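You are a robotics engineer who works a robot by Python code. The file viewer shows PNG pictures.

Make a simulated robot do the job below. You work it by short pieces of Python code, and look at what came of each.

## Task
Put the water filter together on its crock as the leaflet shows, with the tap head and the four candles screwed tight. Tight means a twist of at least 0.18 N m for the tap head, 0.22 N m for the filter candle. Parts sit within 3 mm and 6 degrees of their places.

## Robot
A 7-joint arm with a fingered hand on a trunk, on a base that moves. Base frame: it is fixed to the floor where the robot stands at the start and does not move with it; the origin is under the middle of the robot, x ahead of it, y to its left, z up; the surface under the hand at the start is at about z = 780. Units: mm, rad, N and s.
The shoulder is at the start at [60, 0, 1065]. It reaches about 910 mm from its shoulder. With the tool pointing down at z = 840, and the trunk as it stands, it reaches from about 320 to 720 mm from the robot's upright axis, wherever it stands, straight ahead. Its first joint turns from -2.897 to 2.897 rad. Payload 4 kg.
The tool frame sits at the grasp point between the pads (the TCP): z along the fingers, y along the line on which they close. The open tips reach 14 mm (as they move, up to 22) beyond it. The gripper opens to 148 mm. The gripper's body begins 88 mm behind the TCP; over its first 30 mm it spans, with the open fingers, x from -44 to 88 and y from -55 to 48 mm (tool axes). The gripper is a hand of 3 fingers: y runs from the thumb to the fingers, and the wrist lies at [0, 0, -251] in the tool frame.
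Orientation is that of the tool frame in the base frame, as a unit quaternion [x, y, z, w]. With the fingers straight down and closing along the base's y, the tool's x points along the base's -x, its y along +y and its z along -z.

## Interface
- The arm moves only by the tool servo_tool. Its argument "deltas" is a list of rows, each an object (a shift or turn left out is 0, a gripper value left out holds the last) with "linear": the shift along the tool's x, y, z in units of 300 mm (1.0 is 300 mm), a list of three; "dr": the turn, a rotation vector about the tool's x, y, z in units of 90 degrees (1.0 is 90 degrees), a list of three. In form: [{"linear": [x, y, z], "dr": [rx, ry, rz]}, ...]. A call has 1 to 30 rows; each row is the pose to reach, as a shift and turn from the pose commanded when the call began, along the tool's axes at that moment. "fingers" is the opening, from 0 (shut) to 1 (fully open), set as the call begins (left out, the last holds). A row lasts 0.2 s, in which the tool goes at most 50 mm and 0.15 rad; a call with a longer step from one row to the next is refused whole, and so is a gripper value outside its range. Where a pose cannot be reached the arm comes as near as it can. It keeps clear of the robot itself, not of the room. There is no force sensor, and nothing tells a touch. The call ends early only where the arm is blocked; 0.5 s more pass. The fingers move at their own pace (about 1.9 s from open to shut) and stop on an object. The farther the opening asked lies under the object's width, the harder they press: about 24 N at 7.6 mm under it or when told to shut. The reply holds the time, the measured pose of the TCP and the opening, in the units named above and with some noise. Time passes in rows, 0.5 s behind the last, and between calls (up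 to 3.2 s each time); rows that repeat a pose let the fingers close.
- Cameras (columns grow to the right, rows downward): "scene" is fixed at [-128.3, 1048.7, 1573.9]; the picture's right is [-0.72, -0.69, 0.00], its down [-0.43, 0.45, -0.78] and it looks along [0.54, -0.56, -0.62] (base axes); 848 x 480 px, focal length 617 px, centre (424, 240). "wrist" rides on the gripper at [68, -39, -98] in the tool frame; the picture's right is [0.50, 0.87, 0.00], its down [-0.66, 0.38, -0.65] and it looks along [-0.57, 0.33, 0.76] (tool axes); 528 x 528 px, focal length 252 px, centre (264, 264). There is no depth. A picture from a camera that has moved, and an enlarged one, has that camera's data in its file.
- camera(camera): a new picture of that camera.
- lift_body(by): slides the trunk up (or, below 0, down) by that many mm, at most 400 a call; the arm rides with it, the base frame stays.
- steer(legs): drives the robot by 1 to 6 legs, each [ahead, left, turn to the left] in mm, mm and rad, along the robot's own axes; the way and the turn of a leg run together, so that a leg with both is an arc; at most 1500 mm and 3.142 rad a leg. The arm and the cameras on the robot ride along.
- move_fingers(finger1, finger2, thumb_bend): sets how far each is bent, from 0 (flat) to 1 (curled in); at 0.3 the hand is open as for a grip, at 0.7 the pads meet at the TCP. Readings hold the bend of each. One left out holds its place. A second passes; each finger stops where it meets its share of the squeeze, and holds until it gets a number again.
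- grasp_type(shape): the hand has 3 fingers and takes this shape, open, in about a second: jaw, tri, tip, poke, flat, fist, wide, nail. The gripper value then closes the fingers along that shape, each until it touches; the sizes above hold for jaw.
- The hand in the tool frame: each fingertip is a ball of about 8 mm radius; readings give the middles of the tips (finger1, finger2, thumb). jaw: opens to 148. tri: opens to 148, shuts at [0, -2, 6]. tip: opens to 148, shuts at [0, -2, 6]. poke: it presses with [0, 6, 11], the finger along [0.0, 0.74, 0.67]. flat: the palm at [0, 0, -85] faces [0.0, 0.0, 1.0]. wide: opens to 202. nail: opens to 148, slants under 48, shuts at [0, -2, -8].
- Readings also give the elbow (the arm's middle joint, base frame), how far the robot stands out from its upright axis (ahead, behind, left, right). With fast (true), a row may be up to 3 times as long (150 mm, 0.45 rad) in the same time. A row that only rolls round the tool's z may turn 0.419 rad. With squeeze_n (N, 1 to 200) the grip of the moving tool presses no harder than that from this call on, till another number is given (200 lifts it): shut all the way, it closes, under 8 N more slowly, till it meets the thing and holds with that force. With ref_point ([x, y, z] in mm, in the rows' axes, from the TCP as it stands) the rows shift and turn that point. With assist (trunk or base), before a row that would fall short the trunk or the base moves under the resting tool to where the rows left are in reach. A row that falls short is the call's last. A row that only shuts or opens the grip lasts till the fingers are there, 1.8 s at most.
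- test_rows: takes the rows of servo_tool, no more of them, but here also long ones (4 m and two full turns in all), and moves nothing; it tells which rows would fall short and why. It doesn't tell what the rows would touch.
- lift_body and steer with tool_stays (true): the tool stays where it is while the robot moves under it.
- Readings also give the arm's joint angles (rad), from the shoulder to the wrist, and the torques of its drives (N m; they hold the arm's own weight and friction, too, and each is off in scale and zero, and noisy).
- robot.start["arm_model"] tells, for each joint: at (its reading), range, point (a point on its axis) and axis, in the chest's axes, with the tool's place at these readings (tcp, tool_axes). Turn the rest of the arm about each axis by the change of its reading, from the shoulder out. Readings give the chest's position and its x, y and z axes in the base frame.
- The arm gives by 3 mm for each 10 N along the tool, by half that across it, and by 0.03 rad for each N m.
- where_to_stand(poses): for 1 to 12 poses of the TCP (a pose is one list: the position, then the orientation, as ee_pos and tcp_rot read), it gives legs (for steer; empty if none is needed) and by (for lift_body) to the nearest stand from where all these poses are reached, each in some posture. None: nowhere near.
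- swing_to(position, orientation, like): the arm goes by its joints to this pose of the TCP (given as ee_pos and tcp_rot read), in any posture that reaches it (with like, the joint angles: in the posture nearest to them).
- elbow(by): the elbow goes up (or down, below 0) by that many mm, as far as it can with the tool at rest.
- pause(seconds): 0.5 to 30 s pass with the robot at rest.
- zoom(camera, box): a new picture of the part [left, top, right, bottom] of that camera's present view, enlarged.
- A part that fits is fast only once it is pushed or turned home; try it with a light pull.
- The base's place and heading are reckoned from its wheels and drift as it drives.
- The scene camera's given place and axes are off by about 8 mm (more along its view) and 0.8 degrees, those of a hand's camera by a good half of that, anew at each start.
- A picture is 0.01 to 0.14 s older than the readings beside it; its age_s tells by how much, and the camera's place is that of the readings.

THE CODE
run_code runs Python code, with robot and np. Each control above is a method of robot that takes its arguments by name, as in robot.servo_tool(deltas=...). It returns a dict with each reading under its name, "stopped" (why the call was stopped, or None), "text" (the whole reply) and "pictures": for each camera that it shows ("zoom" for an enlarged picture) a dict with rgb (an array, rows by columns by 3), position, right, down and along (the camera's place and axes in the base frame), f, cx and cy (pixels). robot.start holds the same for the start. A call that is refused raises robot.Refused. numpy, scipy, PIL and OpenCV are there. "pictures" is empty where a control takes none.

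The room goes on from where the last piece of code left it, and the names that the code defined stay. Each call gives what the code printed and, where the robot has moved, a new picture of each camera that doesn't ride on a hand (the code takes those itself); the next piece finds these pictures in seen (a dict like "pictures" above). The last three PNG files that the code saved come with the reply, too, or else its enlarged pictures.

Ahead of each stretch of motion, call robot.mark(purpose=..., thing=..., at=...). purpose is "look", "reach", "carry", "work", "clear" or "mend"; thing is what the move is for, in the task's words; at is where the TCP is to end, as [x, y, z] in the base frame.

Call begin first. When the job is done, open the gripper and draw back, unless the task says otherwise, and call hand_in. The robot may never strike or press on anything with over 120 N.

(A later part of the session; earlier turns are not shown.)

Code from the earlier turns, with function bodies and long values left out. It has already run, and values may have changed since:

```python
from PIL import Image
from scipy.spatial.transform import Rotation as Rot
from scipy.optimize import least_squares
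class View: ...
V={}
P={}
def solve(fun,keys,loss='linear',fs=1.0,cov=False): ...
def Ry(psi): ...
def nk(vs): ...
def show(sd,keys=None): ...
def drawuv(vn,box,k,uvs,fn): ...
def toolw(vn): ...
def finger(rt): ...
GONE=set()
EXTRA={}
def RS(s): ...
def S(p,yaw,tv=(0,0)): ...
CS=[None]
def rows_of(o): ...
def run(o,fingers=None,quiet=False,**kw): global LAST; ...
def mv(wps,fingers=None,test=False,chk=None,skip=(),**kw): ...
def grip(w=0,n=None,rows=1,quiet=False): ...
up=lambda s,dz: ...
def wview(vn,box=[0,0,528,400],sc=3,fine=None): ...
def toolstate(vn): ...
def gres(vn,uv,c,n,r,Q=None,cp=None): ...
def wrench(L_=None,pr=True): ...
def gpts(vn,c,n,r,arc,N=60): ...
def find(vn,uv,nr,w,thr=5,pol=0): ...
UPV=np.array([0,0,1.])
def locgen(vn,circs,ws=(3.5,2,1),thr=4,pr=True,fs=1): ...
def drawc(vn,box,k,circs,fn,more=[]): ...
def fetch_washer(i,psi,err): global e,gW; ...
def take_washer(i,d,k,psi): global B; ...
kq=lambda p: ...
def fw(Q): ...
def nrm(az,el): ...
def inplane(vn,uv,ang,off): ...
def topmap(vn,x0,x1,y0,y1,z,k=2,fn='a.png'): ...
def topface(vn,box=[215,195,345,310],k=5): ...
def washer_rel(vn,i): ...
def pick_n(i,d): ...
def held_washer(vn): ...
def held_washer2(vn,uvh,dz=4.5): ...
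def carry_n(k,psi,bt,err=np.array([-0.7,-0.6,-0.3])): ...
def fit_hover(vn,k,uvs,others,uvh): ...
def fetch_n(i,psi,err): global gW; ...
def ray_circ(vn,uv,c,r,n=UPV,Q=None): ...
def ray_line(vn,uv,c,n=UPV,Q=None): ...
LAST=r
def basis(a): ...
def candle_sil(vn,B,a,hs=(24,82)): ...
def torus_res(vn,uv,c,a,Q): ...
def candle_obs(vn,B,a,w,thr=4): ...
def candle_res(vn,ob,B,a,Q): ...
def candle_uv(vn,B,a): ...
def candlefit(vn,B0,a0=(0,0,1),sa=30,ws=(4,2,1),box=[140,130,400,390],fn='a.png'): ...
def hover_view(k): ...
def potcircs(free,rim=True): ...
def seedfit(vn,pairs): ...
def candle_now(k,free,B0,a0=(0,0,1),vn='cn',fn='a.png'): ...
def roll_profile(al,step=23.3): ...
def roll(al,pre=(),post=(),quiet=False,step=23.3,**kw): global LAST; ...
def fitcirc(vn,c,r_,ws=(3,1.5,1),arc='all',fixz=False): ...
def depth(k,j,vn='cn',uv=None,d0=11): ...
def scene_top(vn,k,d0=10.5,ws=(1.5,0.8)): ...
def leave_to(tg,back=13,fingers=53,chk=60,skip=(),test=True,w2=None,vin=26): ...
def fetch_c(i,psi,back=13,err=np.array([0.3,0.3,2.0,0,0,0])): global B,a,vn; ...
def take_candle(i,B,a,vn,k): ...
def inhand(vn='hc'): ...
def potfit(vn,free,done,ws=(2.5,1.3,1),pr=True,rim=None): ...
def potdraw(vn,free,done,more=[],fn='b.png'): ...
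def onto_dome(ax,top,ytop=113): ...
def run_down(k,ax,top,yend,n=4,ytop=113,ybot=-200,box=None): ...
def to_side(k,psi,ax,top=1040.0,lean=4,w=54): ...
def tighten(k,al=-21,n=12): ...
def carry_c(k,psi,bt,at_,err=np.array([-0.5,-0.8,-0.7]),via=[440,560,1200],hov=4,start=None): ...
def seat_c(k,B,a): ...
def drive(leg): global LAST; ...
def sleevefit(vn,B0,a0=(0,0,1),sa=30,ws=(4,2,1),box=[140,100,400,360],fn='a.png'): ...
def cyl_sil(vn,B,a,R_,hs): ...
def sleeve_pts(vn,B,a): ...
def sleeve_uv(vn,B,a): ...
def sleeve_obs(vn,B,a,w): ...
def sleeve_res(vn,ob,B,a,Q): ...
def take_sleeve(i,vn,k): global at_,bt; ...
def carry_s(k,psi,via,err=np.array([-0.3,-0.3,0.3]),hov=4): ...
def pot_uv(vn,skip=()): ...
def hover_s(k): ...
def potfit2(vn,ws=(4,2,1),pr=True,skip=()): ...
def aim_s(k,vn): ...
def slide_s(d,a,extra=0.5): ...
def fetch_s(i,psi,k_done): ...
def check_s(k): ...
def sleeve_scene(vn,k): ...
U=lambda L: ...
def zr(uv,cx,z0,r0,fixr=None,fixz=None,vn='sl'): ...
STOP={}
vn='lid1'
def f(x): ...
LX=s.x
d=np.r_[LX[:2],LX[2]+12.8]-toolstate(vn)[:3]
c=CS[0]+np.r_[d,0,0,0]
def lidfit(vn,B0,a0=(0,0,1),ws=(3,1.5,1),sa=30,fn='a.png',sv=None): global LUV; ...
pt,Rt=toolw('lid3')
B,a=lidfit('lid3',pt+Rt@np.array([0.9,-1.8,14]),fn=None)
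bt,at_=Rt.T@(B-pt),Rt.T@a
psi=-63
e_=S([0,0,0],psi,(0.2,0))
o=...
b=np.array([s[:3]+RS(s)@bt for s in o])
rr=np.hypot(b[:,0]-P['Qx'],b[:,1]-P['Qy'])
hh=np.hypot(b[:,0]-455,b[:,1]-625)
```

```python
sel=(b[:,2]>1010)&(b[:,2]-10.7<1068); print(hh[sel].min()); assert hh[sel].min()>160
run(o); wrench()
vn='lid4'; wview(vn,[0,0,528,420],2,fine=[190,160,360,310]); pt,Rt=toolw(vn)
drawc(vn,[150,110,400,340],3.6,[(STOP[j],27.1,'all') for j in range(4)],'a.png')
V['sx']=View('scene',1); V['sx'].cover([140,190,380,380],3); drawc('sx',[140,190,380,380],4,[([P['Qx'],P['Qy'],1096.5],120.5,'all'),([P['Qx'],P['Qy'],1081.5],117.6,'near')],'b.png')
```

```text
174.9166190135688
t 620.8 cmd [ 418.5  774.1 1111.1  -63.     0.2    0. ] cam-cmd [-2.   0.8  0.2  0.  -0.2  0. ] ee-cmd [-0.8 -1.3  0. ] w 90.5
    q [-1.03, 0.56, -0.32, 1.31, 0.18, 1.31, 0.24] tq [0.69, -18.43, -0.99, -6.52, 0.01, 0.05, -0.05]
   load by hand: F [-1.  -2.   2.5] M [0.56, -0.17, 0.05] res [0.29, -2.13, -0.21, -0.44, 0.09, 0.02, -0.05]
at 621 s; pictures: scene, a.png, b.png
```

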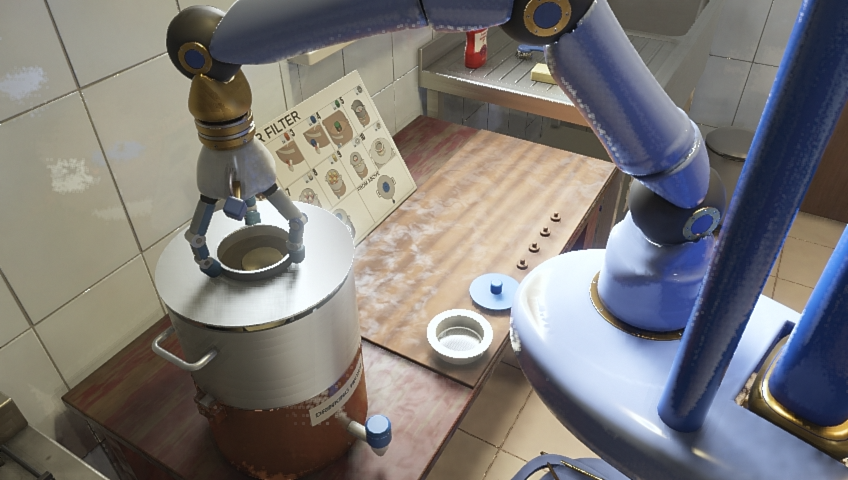

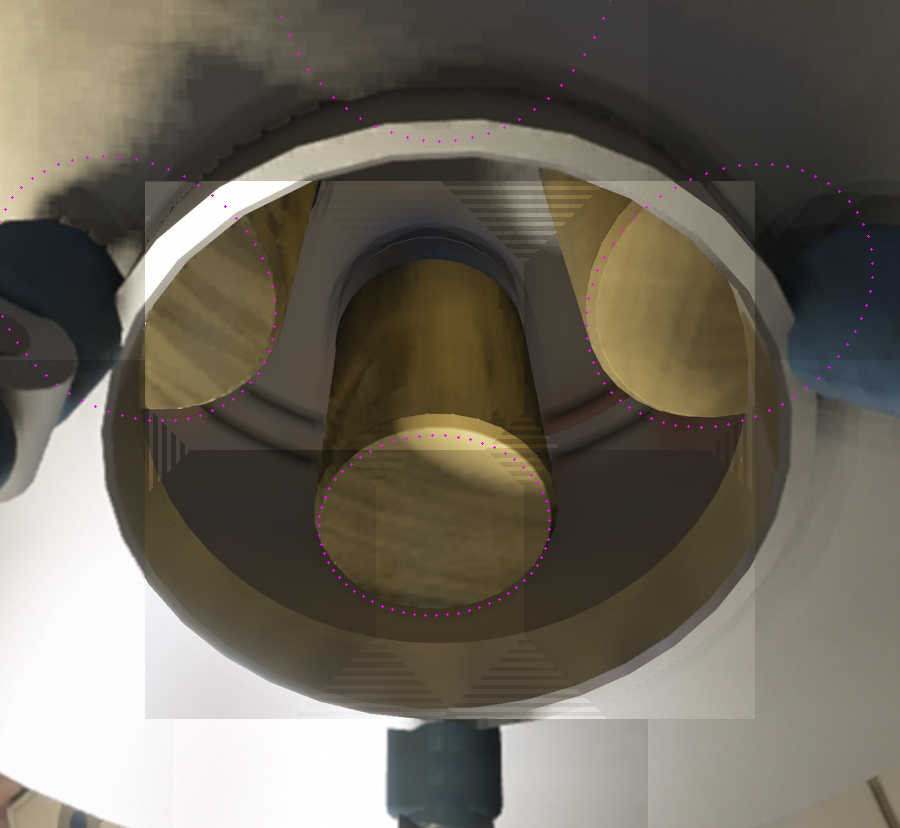

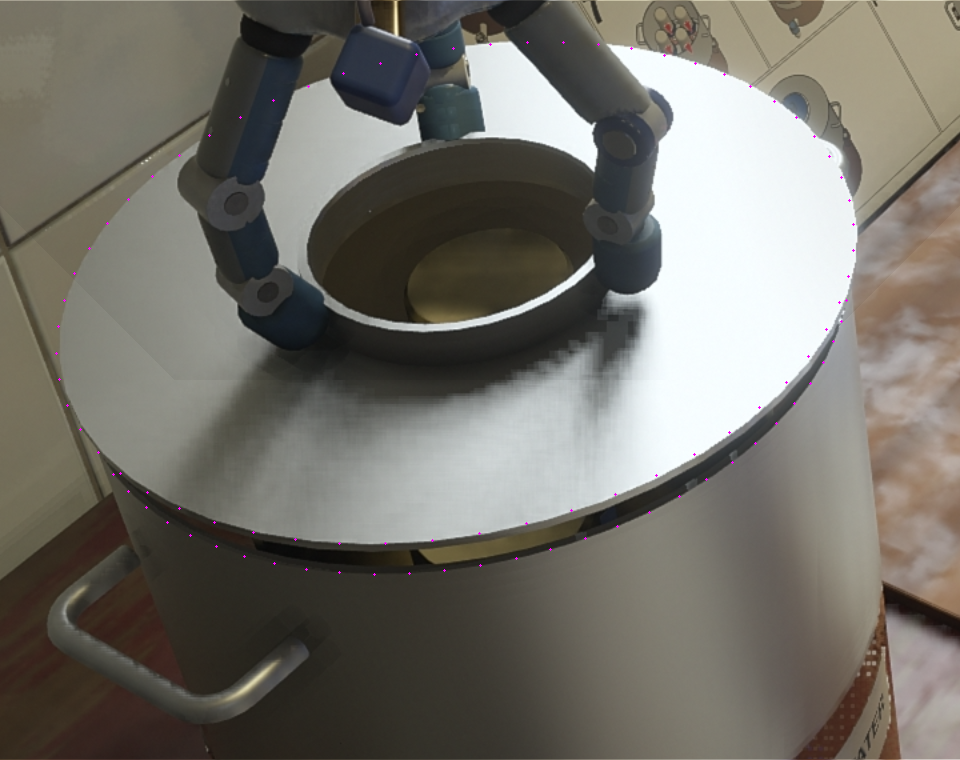

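```python
U=lambda L:np.array(L)/3.6+[150,110]
pts={3:U([(320,515),(345,462),(385,437),(437,426),(490,435),(530,468),(552,515),(530,570),(480,600),(437,608),(390,600),(345,570)]),2:U([(240,222),(265,258),(276,310),(262,360),(225,395),(180,408)]),0:U([(640,205),(607,250),(595,310),(612,368),(655,405),(705,417)])}
sd=solve(lambda Q:np.concatenate([gres(vn,u,STOP[j],UPV,27.1,Q)/1.0 for j,u in pts.items()]),nk([vn])); show(sd); print([gres(vn,u,STOP[j],UPV,27.1).round(1) for j,u in pts.items()])
pt,Rt=toolw(vn); print(toolstate(vn)-CS[0])
B,a=lidfit(vn,pt+Rt@bt,Rt@at_,fn='a.png'); print('wrist only',B-[P['Qx'],P['Qy'],1084.5],'in hand',Rt.T@(B-pt))
# scene: lid edge with z from the wrist fit; pot rim as reference
e=find('sx',*gpts('sx',B,UPV,120.5,'all',N=160),1.2,6); ec=find('sx',*gpts('sx',B+[0,0,13.8],UPV,45.4,'all'),1.2,6,1)
for nm,fz in (('z fixed',True),('z free',False)):
    s=least_squares(lambda x:np.r_[gres('sx',e,x,a,120.5),gres('sx',ec,x+a*13.8,a,45.4),(x[2]-B[2])*(100 if fz else 0.01)]/0.15,B,loss='cauchy'); print(nm,s.x-[P['Qx'],P['Qy'],1084.5],len(e),np.median(np.abs(s.fun)).round(2))
er=find('sx',*gpts('sx',np.array([P['Qx'],P['Qy'],1081.5]),UPV,117.6,(-0.9,0.9),N=100),0.8,4); print('rim res',np.median(gres('sx',er,np.array([P['Qx'],P['Qy'],1081.5]),UPV,117.6)),len(er))
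```

```text
lid4_x=1.3±0.5, lid4_y=-1.2±0.5, lid4_z=-0.0±0.7, lid4_rx=-1.4±2.3, lid4_ry=-2.0±2.2, lid4_rz=-1.3±2.2
[array([ 0.2,  0.1, -0.2,  0. ,  0.2, -1.1, -0.2, -0. , -0.3, -0. , -0.2,
       -0.7]), array([-2.2, -0.8, -0.1,  0.1, -0.1, -0.7]), array([-0.1, -0.3, -1.5, -1.8, -1.1, -0.1])]
[-0.5 -0.6  0.4 -0.  -0.3 -0.1]
   lid [ 416.   773.8 1097.6] tilt [-2.6  2.5] sd [0.  0.1 0.1 0.6 0.9] [(63, np.float64(0.11)), (55, np.float64(0.26)), (30, np.float64(0.49))]
wrist only [ 0.   0.6 13.1] in hand [ 1.2 -1.7 13.9]
z fixed [-1.3 -0.2 13.1] 97 0.79
z free [ 0.  -0.8 11.9] 97 0.79
rim res -0.08041353041235157 41
at 621 s; pictures: a.png
```

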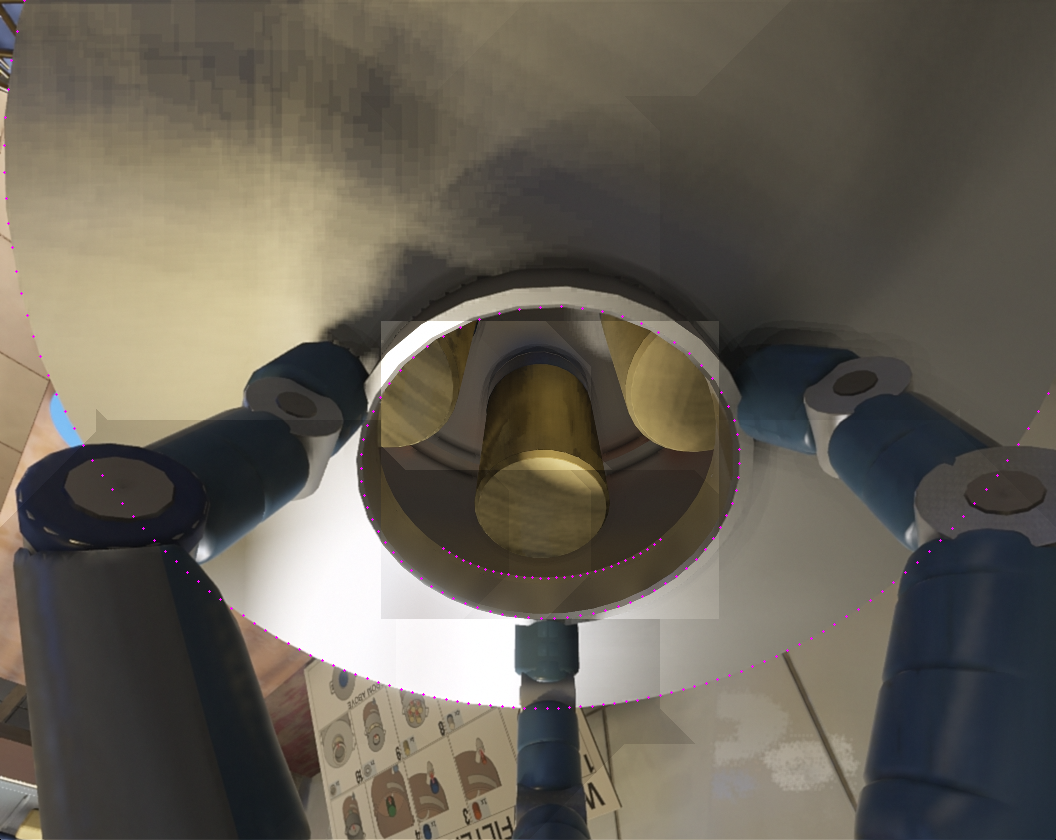

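```python
c=CS[0]+[0.4,0,0,0,0,0]
mv([(up(c,-4),3),(up(c,-14),3.5)],rad=2); wrench()
def lid_scene(fn='b.png',z0=1084.5):
    V['sx']=View('scene',1); V['sx'].cover([140,195,380,380],3); x=np.array([P['Qx'],P['Qy'],z0,0,0])
    for w in (2,1):
        a=np.r_[x[3:]/1000,1]; e=find('sx',*gpts('sx',x[:3],a,120.5,'all',N=160),w,6); ec=find('sx',*gpts('sx',x[:3]+[0,0,13.8],a,45.4,'all'),w,6,1)
        s=least_squares(lambda x:np.r_[np.r_[gres('sx',e,x[:3],np.r_[x[3:]/1000,1],120.5),gres('sx',ec,x[:3]+[0,0,13.8],np.r_[x[3:]/1000,1],45.4)]/0.15,(x[:2]-[P['Qx'],P['Qy']])/0.5,x[3:]/20],x,loss='cauchy'); x=s.x
    print('lid off',x-[P['Qx'],P['Qy'],1084.5,0,0],len(e),len(ec),np.median(np.abs(s.fun)).round(2))
    drawc('sx',[140,195,380,380],4,[([P['Qx'],P['Qy'],1084.5],120.5,'all')],fn); return x
x=lid_scene()
```

```text
t 622.6 cmd [ 418.9  774.1 1097.1  -63.     0.2    0. ] cam-cmd [-1.   0.1  3.2  0.2 -0.1 -0. ] ee-cmd [-0.7 -1.1  0.6] w 84.0
    q [-1.03, 0.56, -0.32, 1.33, 0.18, 1.27, 0.24] tq [0.55, -15.26, -0.51, -5.37, 0.09, -0.04, 0.01]
   load by hand: F [ 0.2  0.1 -2.4] M [0.15, 0.12, -0.01] res [0.15, 1.12, 0.29, 0.68, 0.17, -0.07, 0.01]
lid off [-1.  -0.1  0.  -0.8  1. ] 138 44 0.36
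at 623 s; pictures: scene, b.png
```

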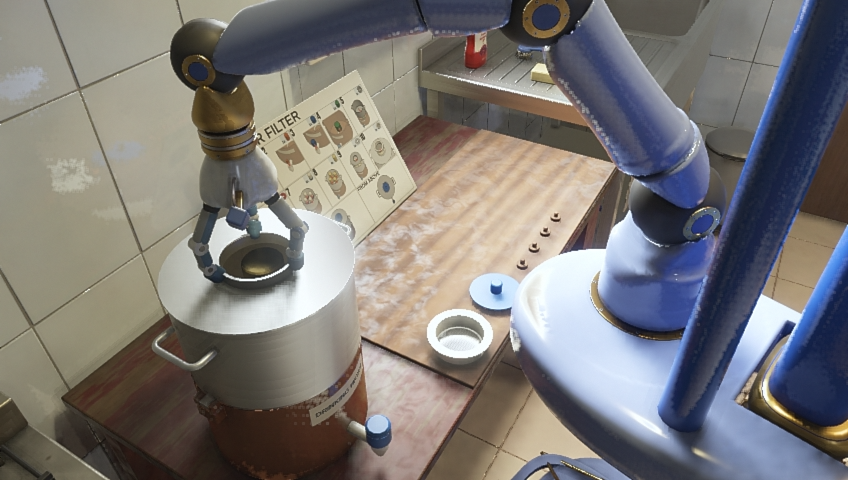

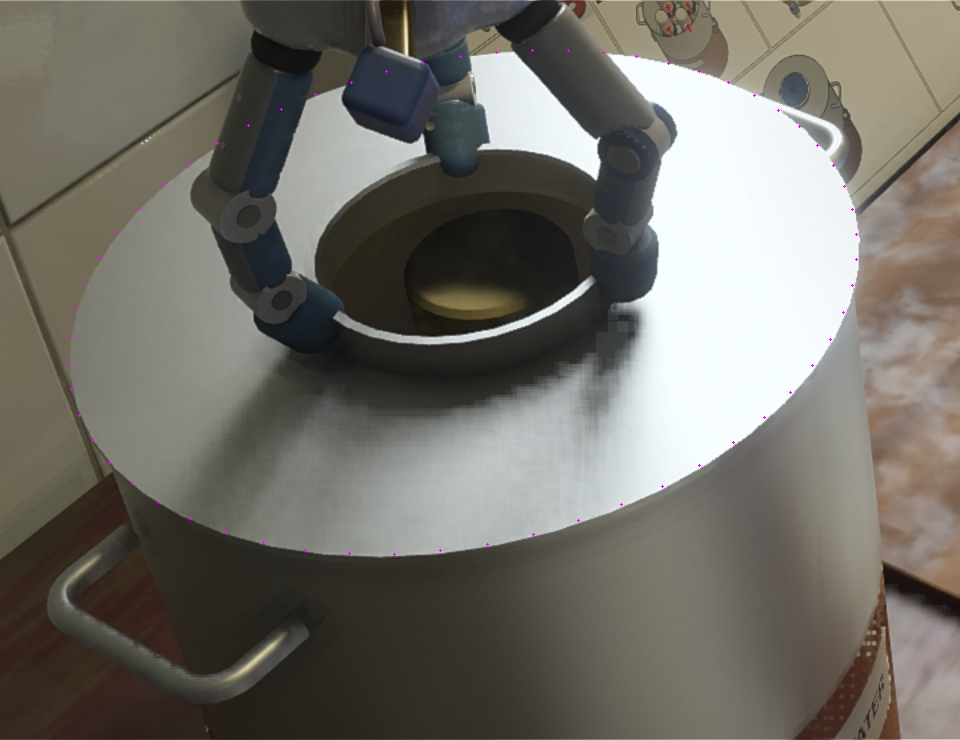

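```python
print(LAST['fingertips'],LAST['bend'])
wview('lid5',[100,110,450,380],3); Image.fromarray(V['lid5'].render([100,110,450,380],3)).save('a.png')
V['sy']=View('scene',1); V['sy'].cover([195,212,315,300],6); Image.fromarray(V['sy'].render([195,212,315,300],8)).save('b.png')
```

```text
[[42.7, 26.2, 5.7], [-41.5, 24.2, 5.4], [0.0, -52.2, 5.4]] [0.47, 0.49, 0.46]
at 623 s; pictures: a.png, b.png
```

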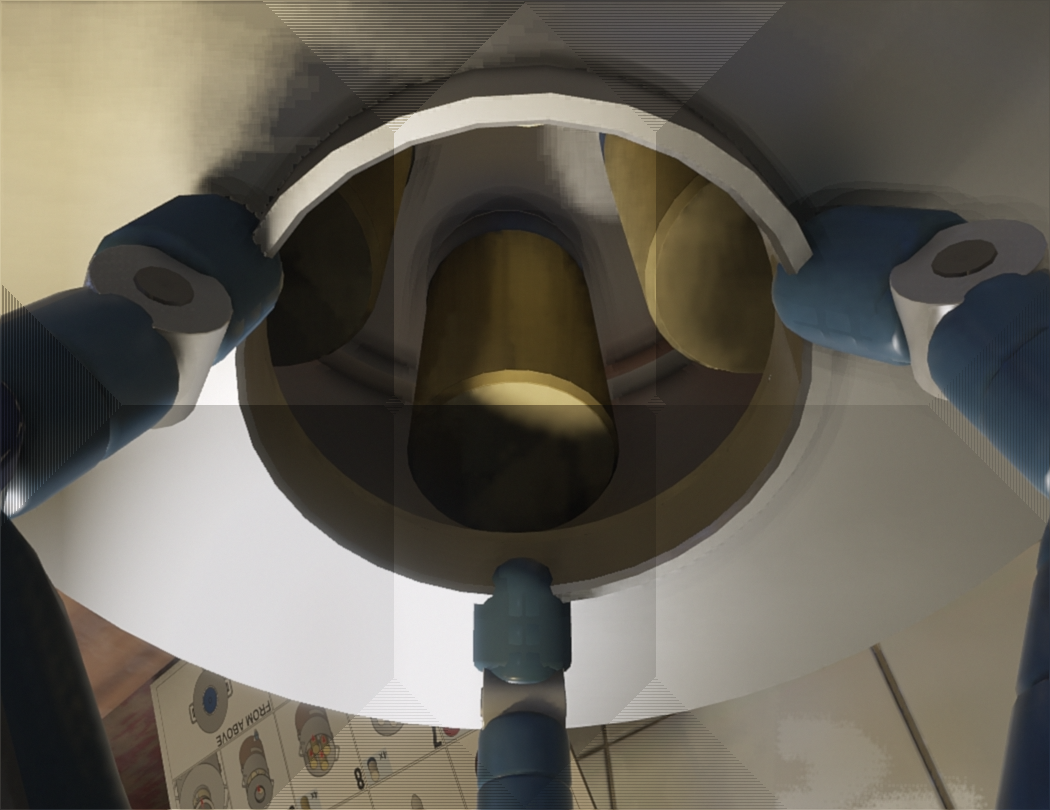

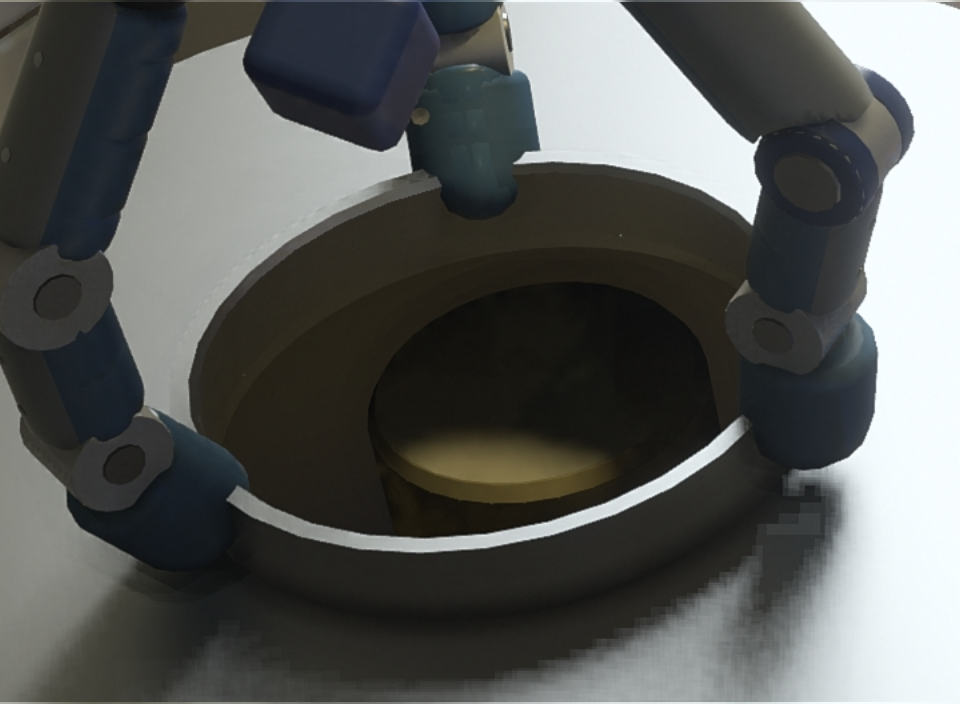

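```python
robot.mark(purpose='clear',thing='lid',at=CS[0][:3].round().tolist())
r=grip(112); wrench(); x=lid_scene()
EXTRA['lid']=(P['Qx'],P['Qy'],0,120.5,1084.5); EXTRA['collar']=(P['Qx'],P['Qy'],0,48.5,1098.5)
for psi in (-110,-130,-150):
    q=Rot.from_matrix(Ry(psi)).as_quat().tolist(); print(psi,robot.where_to_stand(poses=[[P['Tx'],P['Ty']+10,826]+q,[P['Tx']+10,P['Ty']+10,900]+q])['text'].replace('\n',' '))
```

```text
t 624.2 cmd [ 418.9  774.1 1097.1  -63.     0.2    0. ] cam-cmd [-1.5  0.3  2.3  0.1 -0.2 -0. ] ee-cmd [-0.2 -1.8  1.7] w 113.9
    q [-1.03, 0.56, -0.32, 1.34, 0.18, 1.27, 0.24] tq [0.47, -16.81, -0.44, -5.88, 0.01, 0.09, 0.06]
    tips [ 55.3  31.6   6.1 -57.   32.2   5.5   0.  -63.3   6.4]
   load by hand: F [-0.9 -0.6  0.1] M [0.18, -0.13, -0.05] res [0.07, -0.43, 0.36, 0.17, 0.09, 0.06, 0.06]
lid off [-1.  -0.1  0.  -0.9  1.1] 139 58 0.35
-110 legs: [] by: 0.0
-130 legs: [] by: 0.0
-150 legs: [] by: 0.0
at 624 s; pictures: scene, b.png
```

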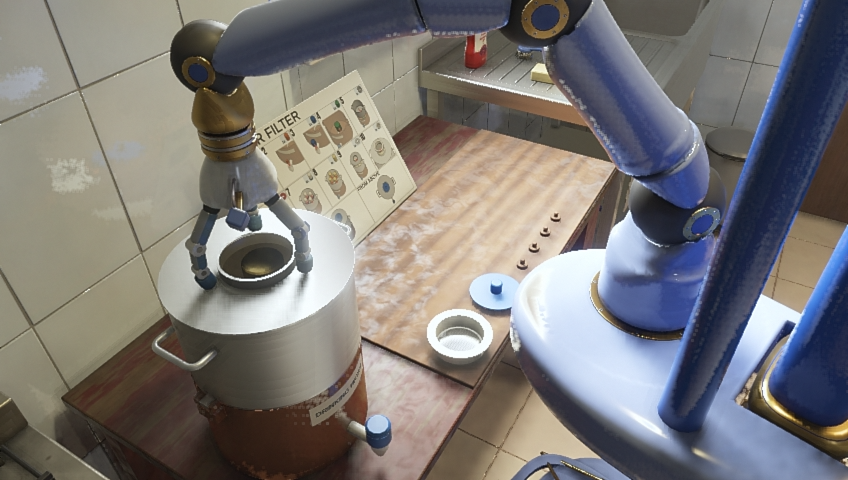

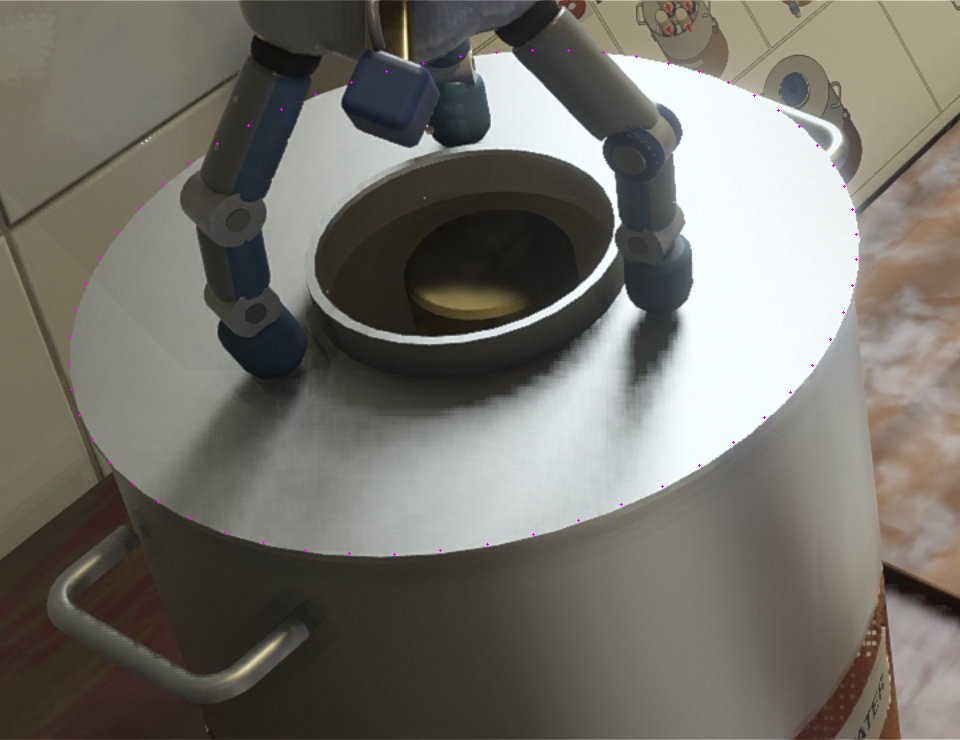

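```python
s0_=CS[0]; tg=S([P['Tx']+1.5,P['Ty']-0.5,858],-130)
wps=[(up(s0_,32),14),S([385,545,1140],-100),S([325,503,990],-128),(up(tg,30),26),(tg,14)]
o=mv(wps,test=True,chk=124,rad=[14,70,50,10],skip=['floor','board','T'])
print(robot.test_rows(deltas=rows_of([up(tg,-30),up(tg,-36)]))['text'])
print(finger(55+6.5))
```

```text
rows 19 clear {'lid': (-1.7, 'f22', [419.0, 774.0, 1097.0]), 'collar': (10.2, 'th2', [419.0, 774.0, 1097.0])}
every row is in reach
fingertips at the last pose, as now bent (base frame): [[364.0, 533.0, 853.0], [293.0, 446.0, 854.0], [255.0, 551.0, 853.0]]
every row is in reach
fingertips at the last pose, as now bent (base frame): [[364.0, 533.0, 817.0], [293.0, 446.0, 818.0], [255.0, 551.0, 817.0]]
[[ 38.6 -86.7]
 [ 66.8 -50.6]
 [ 68.5 -16.8]
 [ 61.5   5.8]]
at 624 s; pictures: scene
```

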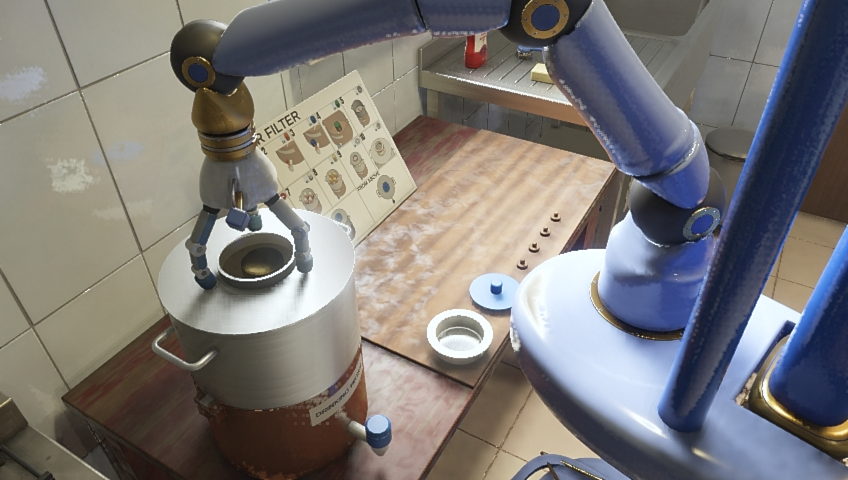

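```python
robot.mark(purpose='reach',thing='strainer',at=[306,503,824])
run(o,fingers=124); wrench()
vn='t1'; wview(vn,[100,60,450,380],2.5)
def strainerfit(vn,B0,a0=(0,0,1),ws=(4,2,1),sa=30,fn='a.png',sv=None,box=[100,60,450,380]):
    a0=np.array(a0,float)/a0[2]; x=np.r_[B0,a0[:2]*1000]; x0=x.copy(); ba=lambda x:(x[:3],np.r_[x[3:]/1000,1]/np.linalg.norm(np.r_[x[3:]/1000,1]))
    cs=[(vn,0,55,'all',90,-1,0.5),(vn,0,40.4,'all',72,1,0.4)]+([(sv,0,55,'all',60,-1,0.2),(sv,0,40.4,'all',60,1,0.2)] if sv else [])
    for w in ws:
        B,a=ba(x); ob=[(v,find(v,*gpts(v,B+a*h,a,r_,arc,N=N),w if v==vn else max(0.7,w*0.5),5,pol),h,r_,sg) for v,h,r_,arc,N,pol,sg in cs]
        def f(x): B,a=ba(x); return np.concatenate([gres(v,e,B+a*h,a,r_)/sg for v,e,h,r_,sg in ob if len(e)]+[(x-x0)/[4,4,4,sa,sa]])
        s=least_squares(f,x,loss='cauchy'); x=s.x
    B,a=ba(x); print('   strainer',B,'tilt',x[3:],'sd',np.sqrt(np.diag(np.linalg.inv(s.jac.T@s.jac))),[(len(e),float(np.median(np.abs(gres(v,e,B+a*h,a,r_))).round(2))) for v,e,h,r_,sg in ob if len(e)])
    global LUV; LUV=[gpts(vn,B+a*h,a,r_,arc,N=N)[0] for v,h,r_,arc,N,pol,sg in cs if v==vn]
    if fn: drawuv(vn,box,2.8,LUV,fn)
    return B,a
B,a=strainerfit(vn,np.array([P['Tx']+1,P['Ty'],825.7]),sa=4,ws=(6,3,1.5,1)); print(toolstate(vn))
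```

```text
t 628.2 cmd [ 307.2  502.7  858.  -130.     0.     0. ] cam-cmd [-0.7 -1.5  2.8  0.1 -0.5  0.2] ee-cmd [-0.6 -2.5  1.2] w 123.3
    q [-0.65, 0.5, -0.22, 2.52, 0.6, 0.18, 0.56] tq [0.42, -11.44, 0.1, -2.12, -0.12, 0.06, -0.04]
   load by hand: F [ 0.2  0.3 -0.4] M [0.05, 0.05, 0.05] res [0.02, -0.02, 0.28, -0.13, -0.03, 0.02, -0.04]
   strainer [306.1 503.5 826.6] tilt [ 0.  -0.4] sd [0.1 0.1 0.1 2.6 2.6] [(90, 0.19), (67, 0.54)]
[ 306.5  501.2  860.8 -129.9   -0.5    0.2]
at 628 s; pictures: scene, a.png
```

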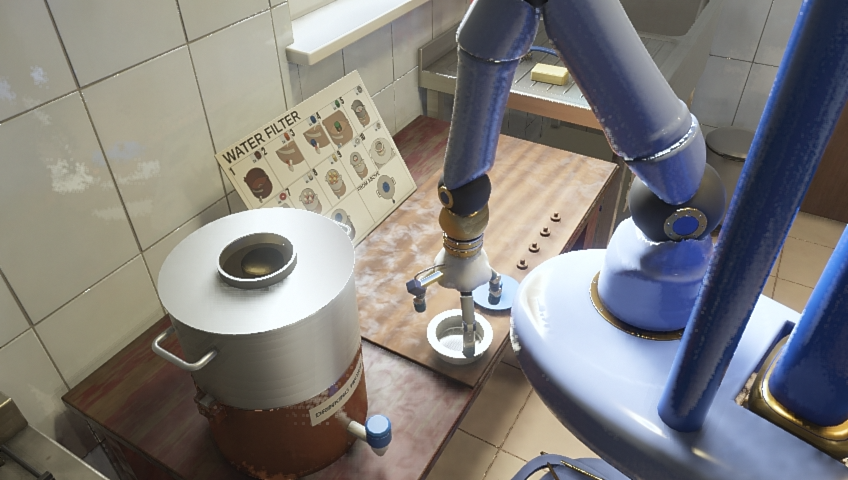

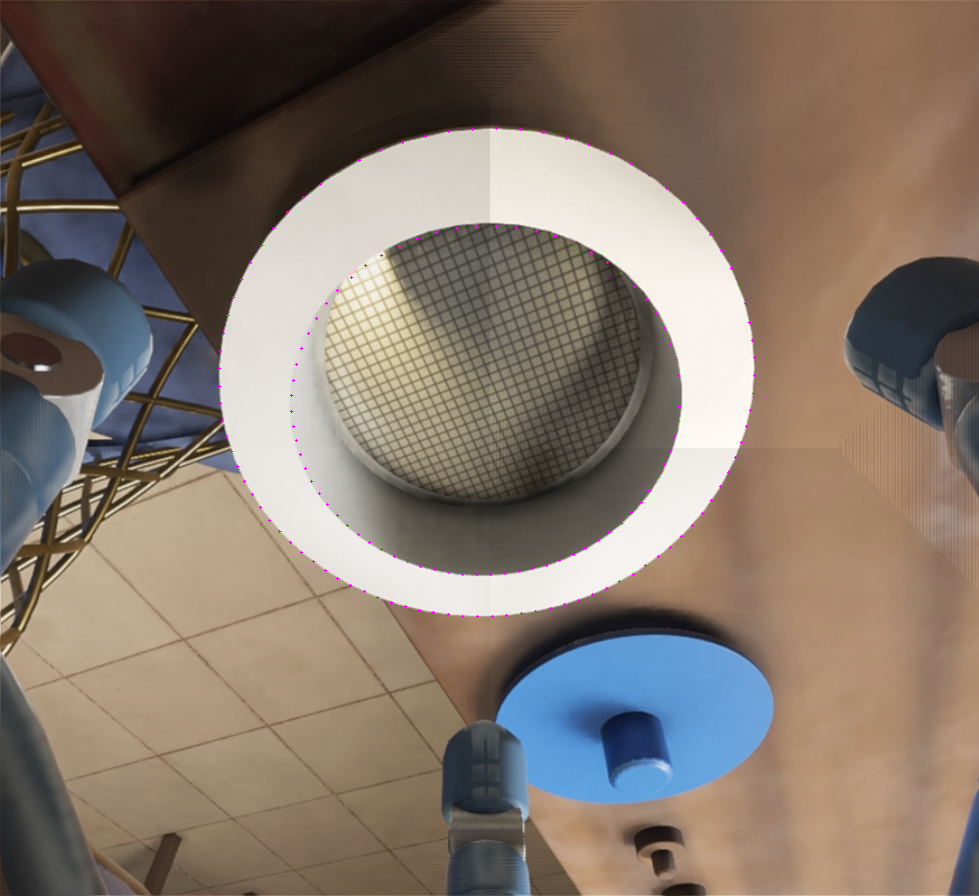

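```python
d=B+[0,0,-3.3]-toolstate(vn)[:3]; c=CS[0]+np.r_[d,0,0,0]
mv([(up(c,22),10),(c,9)],rad=5); r=grip(0,7); wrench(); GONE.add('T')
wview('t2',[60,60,490,420],2); pt,Rt=toolw('t2'); B,a=strainerfit('t2',pt+[0,0,3.3],box=[60,60,490,420],fn=None); print(Rt.T@(B-pt))
robot.mark(purpose='carry',thing='strainer',at=[416,773,1098])
mv([(up(CS[0],10),6),(CS[0]+[3,0,36,0,0,0],12)],rad=5); print(LAST['fingertips'])
wview('t3',[60,60,490,420],2); pt,Rt=toolw('t3'); B,a=strainerfit('t3',pt+[0,0,3.3],box=[90,90,460,400]); bt,at_=Rt.T@(B-pt),Rt.T@a; print(bt,np.round(at_,4).tolist())
V['sx']=View('scene',1); V['sx'].cover([400,270,520,370],5); Image.fromarray(V['sx'].render([400,270,520,370],7)).save('b.png')
```

```text
t 629.9 cmd [ 306.8  505.   820.5 -130.     0.     0. ] cam-cmd [-1.2 -1.3  2.3  0.  -0.4  0.2] ee-cmd [-1.6 -2.4  1.2] w 123.3
    q [-0.49, 0.63, -0.04, 2.49, 0.65, 0.03, 0.51] tq [0.62, -12.57, 0.51, -1.41, -0.14, 0.06, -0.03]
t 631.4 cmd [ 306.8  505.   820.5 -130.     0.     0. ] cam-cmd [-1.4 -1.4  2.5  0.  -0.3  0.2] ee-cmd [-1.8 -2.6  1.3] w 101.8
    q [-0.48, 0.63, -0.04, 2.49, 0.65, 0.03, 0.51] tq [0.54, -12.11, 0.29, -1.59, -0.09, 0.01, 0.01]
    tips [ 49.9  29.3   6.4 -49.6  28.    6.   -0.1 -60.7   6. ]
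   load by hand: F [ 0.9  0.1 -3.2] M [0.09, 0.17, -0.0] res [0.14, 0.71, 0.01, -0.26, -0.0, -0.03, 0.01]
   strainer [305.  504.1 827.7] tilt [-17.5  15.3] sd [0.1 0.  0.1 2.3 2.2] [(87, 0.17), (50, 0.46)]
[ 0.1 -0.7 -4.7]
t 633.0 cmd [ 309.8  505.   856.5 -130.     0.     0. ] cam-cmd [-1.1 -1.4  2.   0.1 -0.3  0.2] ee-cmd [-2.1 -3.3  0.4] w 100.9
    q [-0.65, 0.51, -0.21, 2.51, 0.61, 0.18, 0.55] tq [0.24, -11.04, -0.58, -2.3, -0.18, 0.13, 0.08]
[[49.1, 28.0, 5.4], [-49.6, 28.0, 6.0], [-0.1, -60.7, 6.0]]
   strainer [308.  504.  863.4] tilt [-30.8  12.2] sd [0.1 0.  0.1 2.3 2.2] [(87, 0.19), (49, 0.35)]
[-0.  -0.8 -4.9] [-0.0168, -0.0302, -0.9994]
at 633 s; pictures: scene, a.png, b.png
```

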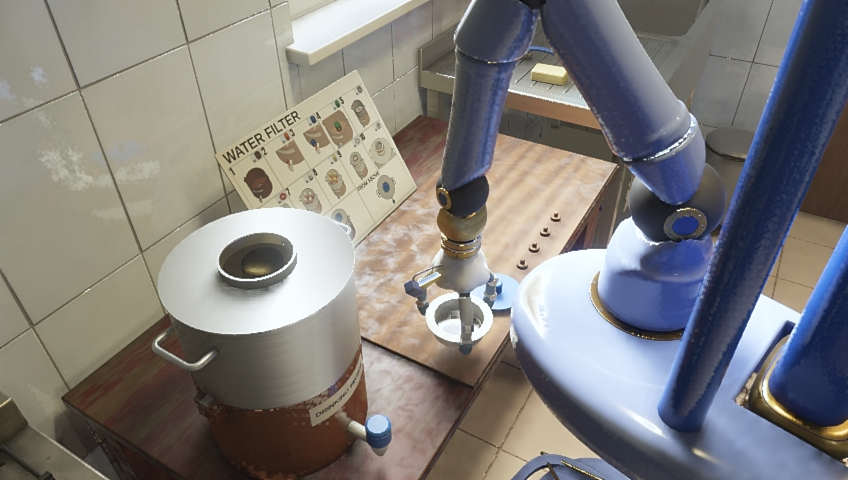

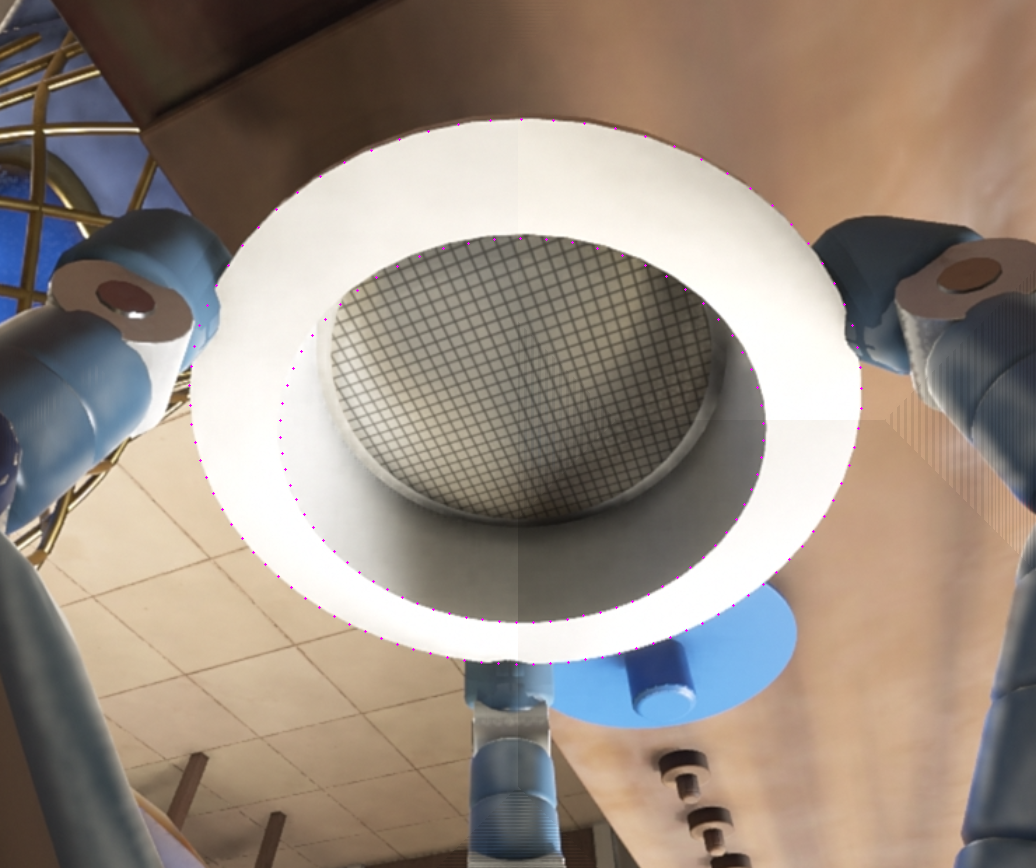

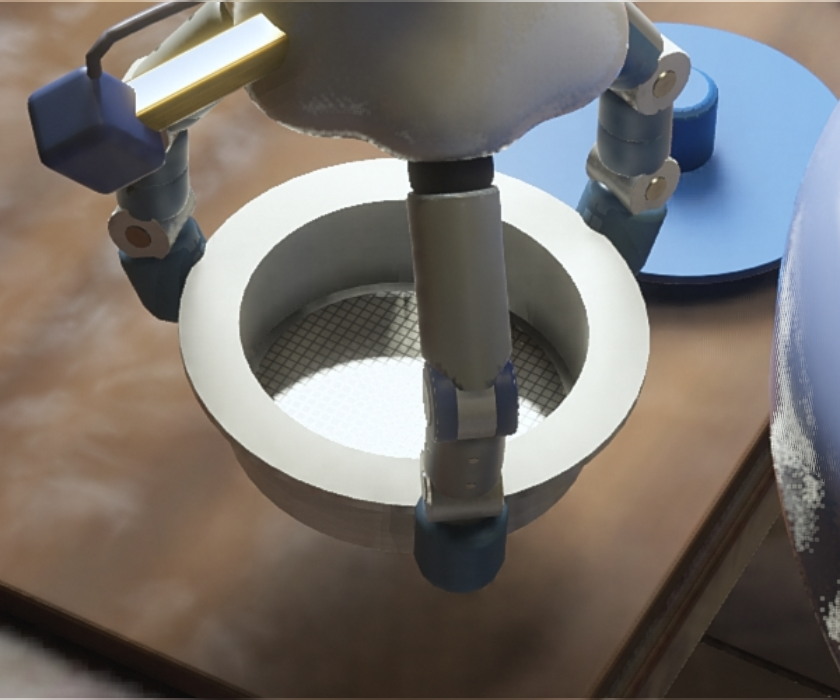

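```python
LC=np.array([415.1,773.1]); psi=-120; aw=Ry(psi)@at_; tv=np.degrees(np.array([aw[1],-aw[0]]))+[0.25,0]
e_=S([0,0,0],psi,tv); e_[:3]=np.r_[LC,1098.3+32.5+4]-RS(e_)@bt-np.array([-0.5,-1.0,0.3])
o=mv([S([325,503,990],-128),S([365,520,1170],-124,tv/2),(S(np.r_[e_[:2],1156],psi,tv),34),(e_,10)],test=True,chk=102,rad=[50,70,22],skip=['board','floor'],v=38)
b=np.array([s[:3]+RS(s)@bt for s in o]); rr=np.hypot(b[:,0]-LC[0],b[:,1]-LC[1]); print(np.c_[rr,b[:,2]-32.5].round()[6:].tolist())
assert (b[(rr<215)&(rr>10),2]-32.5>1108).all()
run(o); wrench()
vn='t4'; wview(vn,[0,0,528,440],2); pt,Rt=toolw(vn); B,a=strainerfit(vn,pt+Rt@bt,Rt@at_,fn=None); print('in hand',Rt.T@(B-pt))
drawc(vn,[0,0,528,440],2,[(np.r_[LC,1084.5],120.5,'all'),(np.r_[LC,1098.3],48.3,'near'),(np.r_[LC,1084.5],48.3,'near')],'a.png',more=LUV)
V['sx']=View('scene',1); V['sx'].cover([185,180,325,310],5); drawc('sx',[185,180,325,310],7,[(np.r_[LC,1098.3],48.3,'all'),(np.r_[LC,1098.3],45.3,'all'),(B,55,'all'),(B-32.5*a,40.7,'near')],'b.png')
```

```text
rows 20 clear {}
every row is in reach
fingertips at the last pose, as now bent (base frame): [[459.0, 813.0, 1122.0], [410.0, 726.0, 1124.0], [357.0, 814.0, 1126.0]]
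[[271.0, 1047.0], [266.0, 1083.0], [252.0, 1115.0], [224.0, 1135.0], [191.0, 1139.0], [158.0, 1137.0], [125.0, 1135.0], [92.0, 1133.0], [59.0, 1132.0], [26.0, 1130.0], [2.0, 1123.0], [1.0, 1112.0], [1.0, 1104.0], [1.0, 1102.0]]
t 637.4 cmd [ 416.1  773.8 1129.5 -120.     0.3    2. ] cam-cmd [-1.8  0.9 -0.2  0.2 -0.4  0.1] ee-cmd [-1.6 -1.4 -0. ] w 99.1
    q [-1.12, 0.59, -0.49, 1.23, 0.29, 1.41, 1.16] tq [0.29, -16.41, -1.14, -6.53, 0.05, 0.14, -0.02]
   load by hand: F [0.7 1.3 1.2] M [-0.27, 0.28, 0.03] res [-0.11, -0.01, 0.27, -0.55, 0.11, 0.07, -0.02]
   strainer [ 414.   775.6 1136.1] tilt [-29.8  -7.1] sd [0.1 0.1 0.1 3.  2.6] [(57, 0.26), (50, 0.15)]
in hand [ 0.5 -0.9 -6.8]
at 637 s; pictures: scene, a.png, b.png
```

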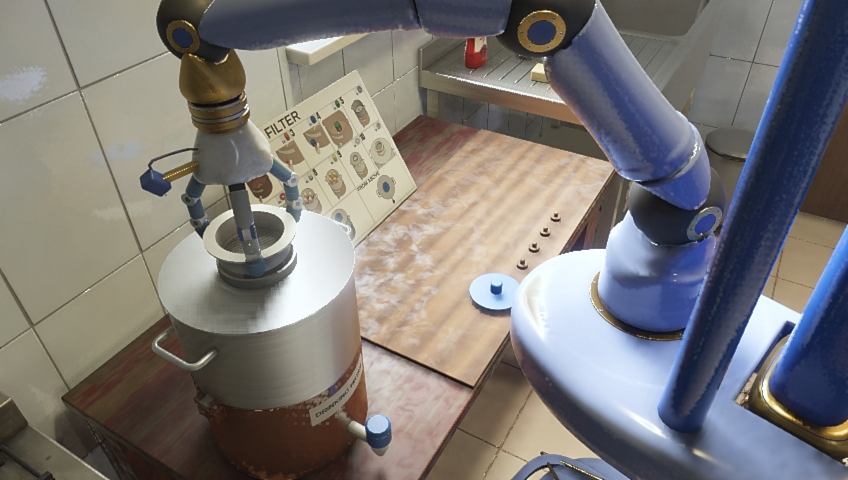

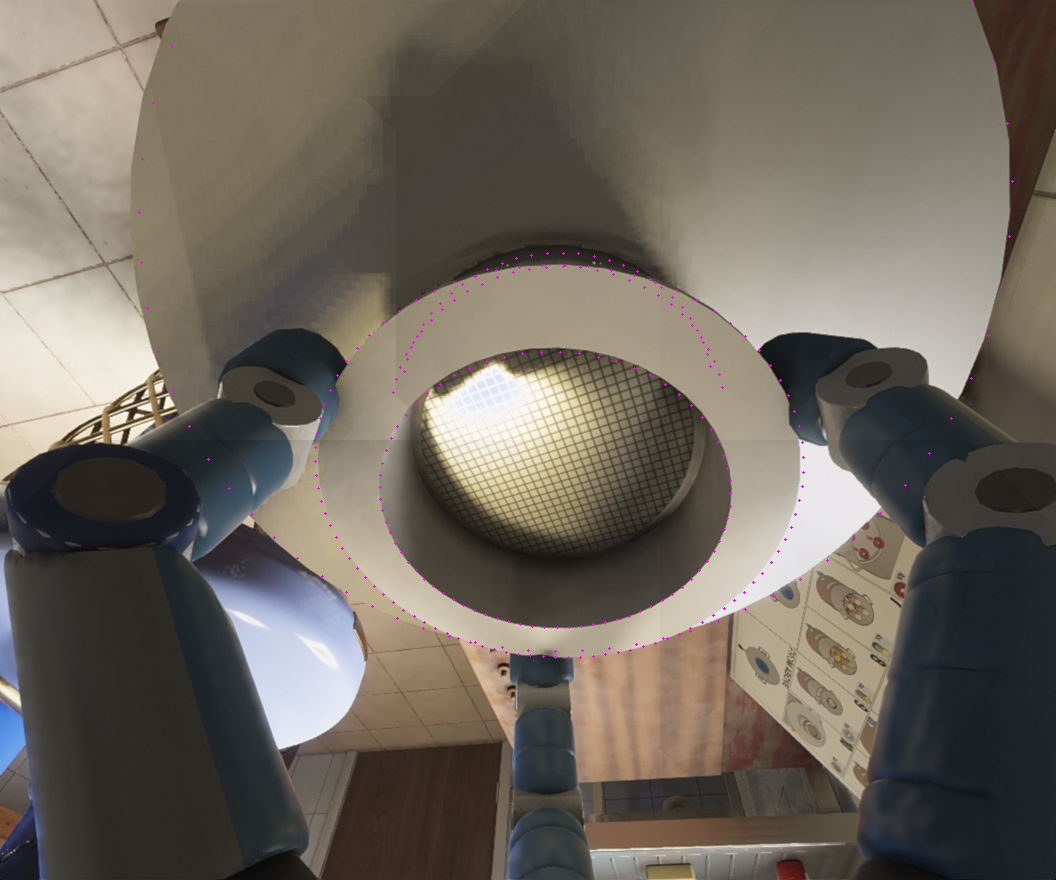

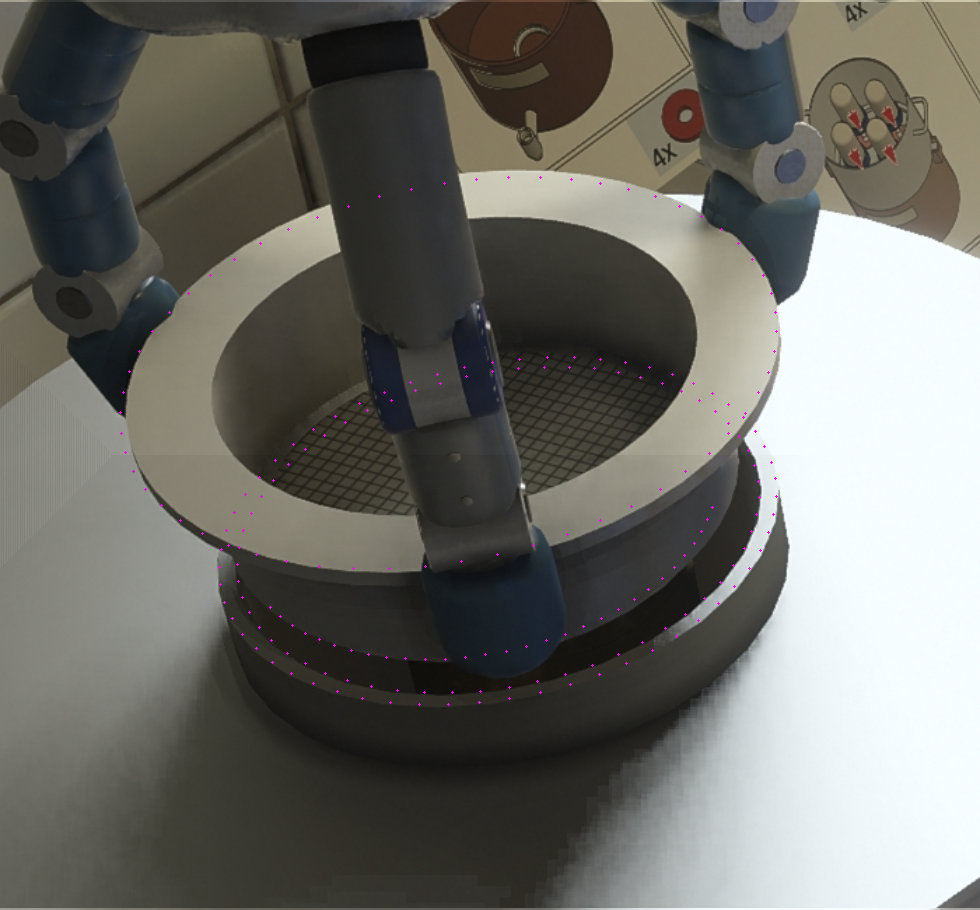

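```python
e=locgen(vn,[(np.r_[LC,1084.5],120.5,'all',0)]*2,ws=(6,3,1.5,1))
pt,Rt=toolw(vn); B,a=strainerfit(vn,pt+Rt@np.array([0.5,-0.9,-6.8]),[-0.03,-0.007,1],fn=None); print('wrist: bottom - collar',B-32.5*a-np.r_[LC,1098.3])
B2,a2=strainerfit(vn,B,a,fn=None,sv='sx',ws=(2,1.5,1)); print('both: bottom - collar',B2-32.5*a2-np.r_[LC,1098.3])
drawc(vn,[0,0,528,440],2,[(np.r_[LC,1084.5],120.5,'all'),(np.r_[LC,1098.3],48.3,'near'),(np.r_[LC,1084.5],48.3,'near')],'a.png',more=LUV)
drawuv('sx',[185,180,325,310],7,[gpts('sx',B2,a2,55,'all')[0],gpts('sx',B2,a2,40.4,'all')[0],gpts('sx',B2-32.5*a2,a2,40.7,'near')[0]],'b.png')
```

```text
t4_x=1.2±0.4, t4_y=-1.2±0.4, t4_z=-0.3±0.2, t4_rx=-0.7±1.9, t4_ry=-1.1±1.6, t4_rz=0.6±2.5
    [(32, 0.13), (32, 0.13)]
   tool-cmd [-0.5 -0.4 -0.5  0.3 -0.4  0. ]
   strainer [ 415.2  774.3 1135.8] tilt [-34.7  -6.3] sd [0.1 0.1 0.1 3.1 2.6] [(55, 0.23), (51, 0.13)]
wrist: bottom - collar [1.2 1.4 5.1]
   strainer [ 415.5  774.  1135.1] tilt [-30.5   7.9] sd [0.1 0.1 0.1 1.5 1.6] [(54, 0.19), (47, 0.35), (51, 0.16), (51, 0.27)]
both: bottom - collar [1.4 0.6 4.3]
at 637 s; pictures: a.png, b.png
```

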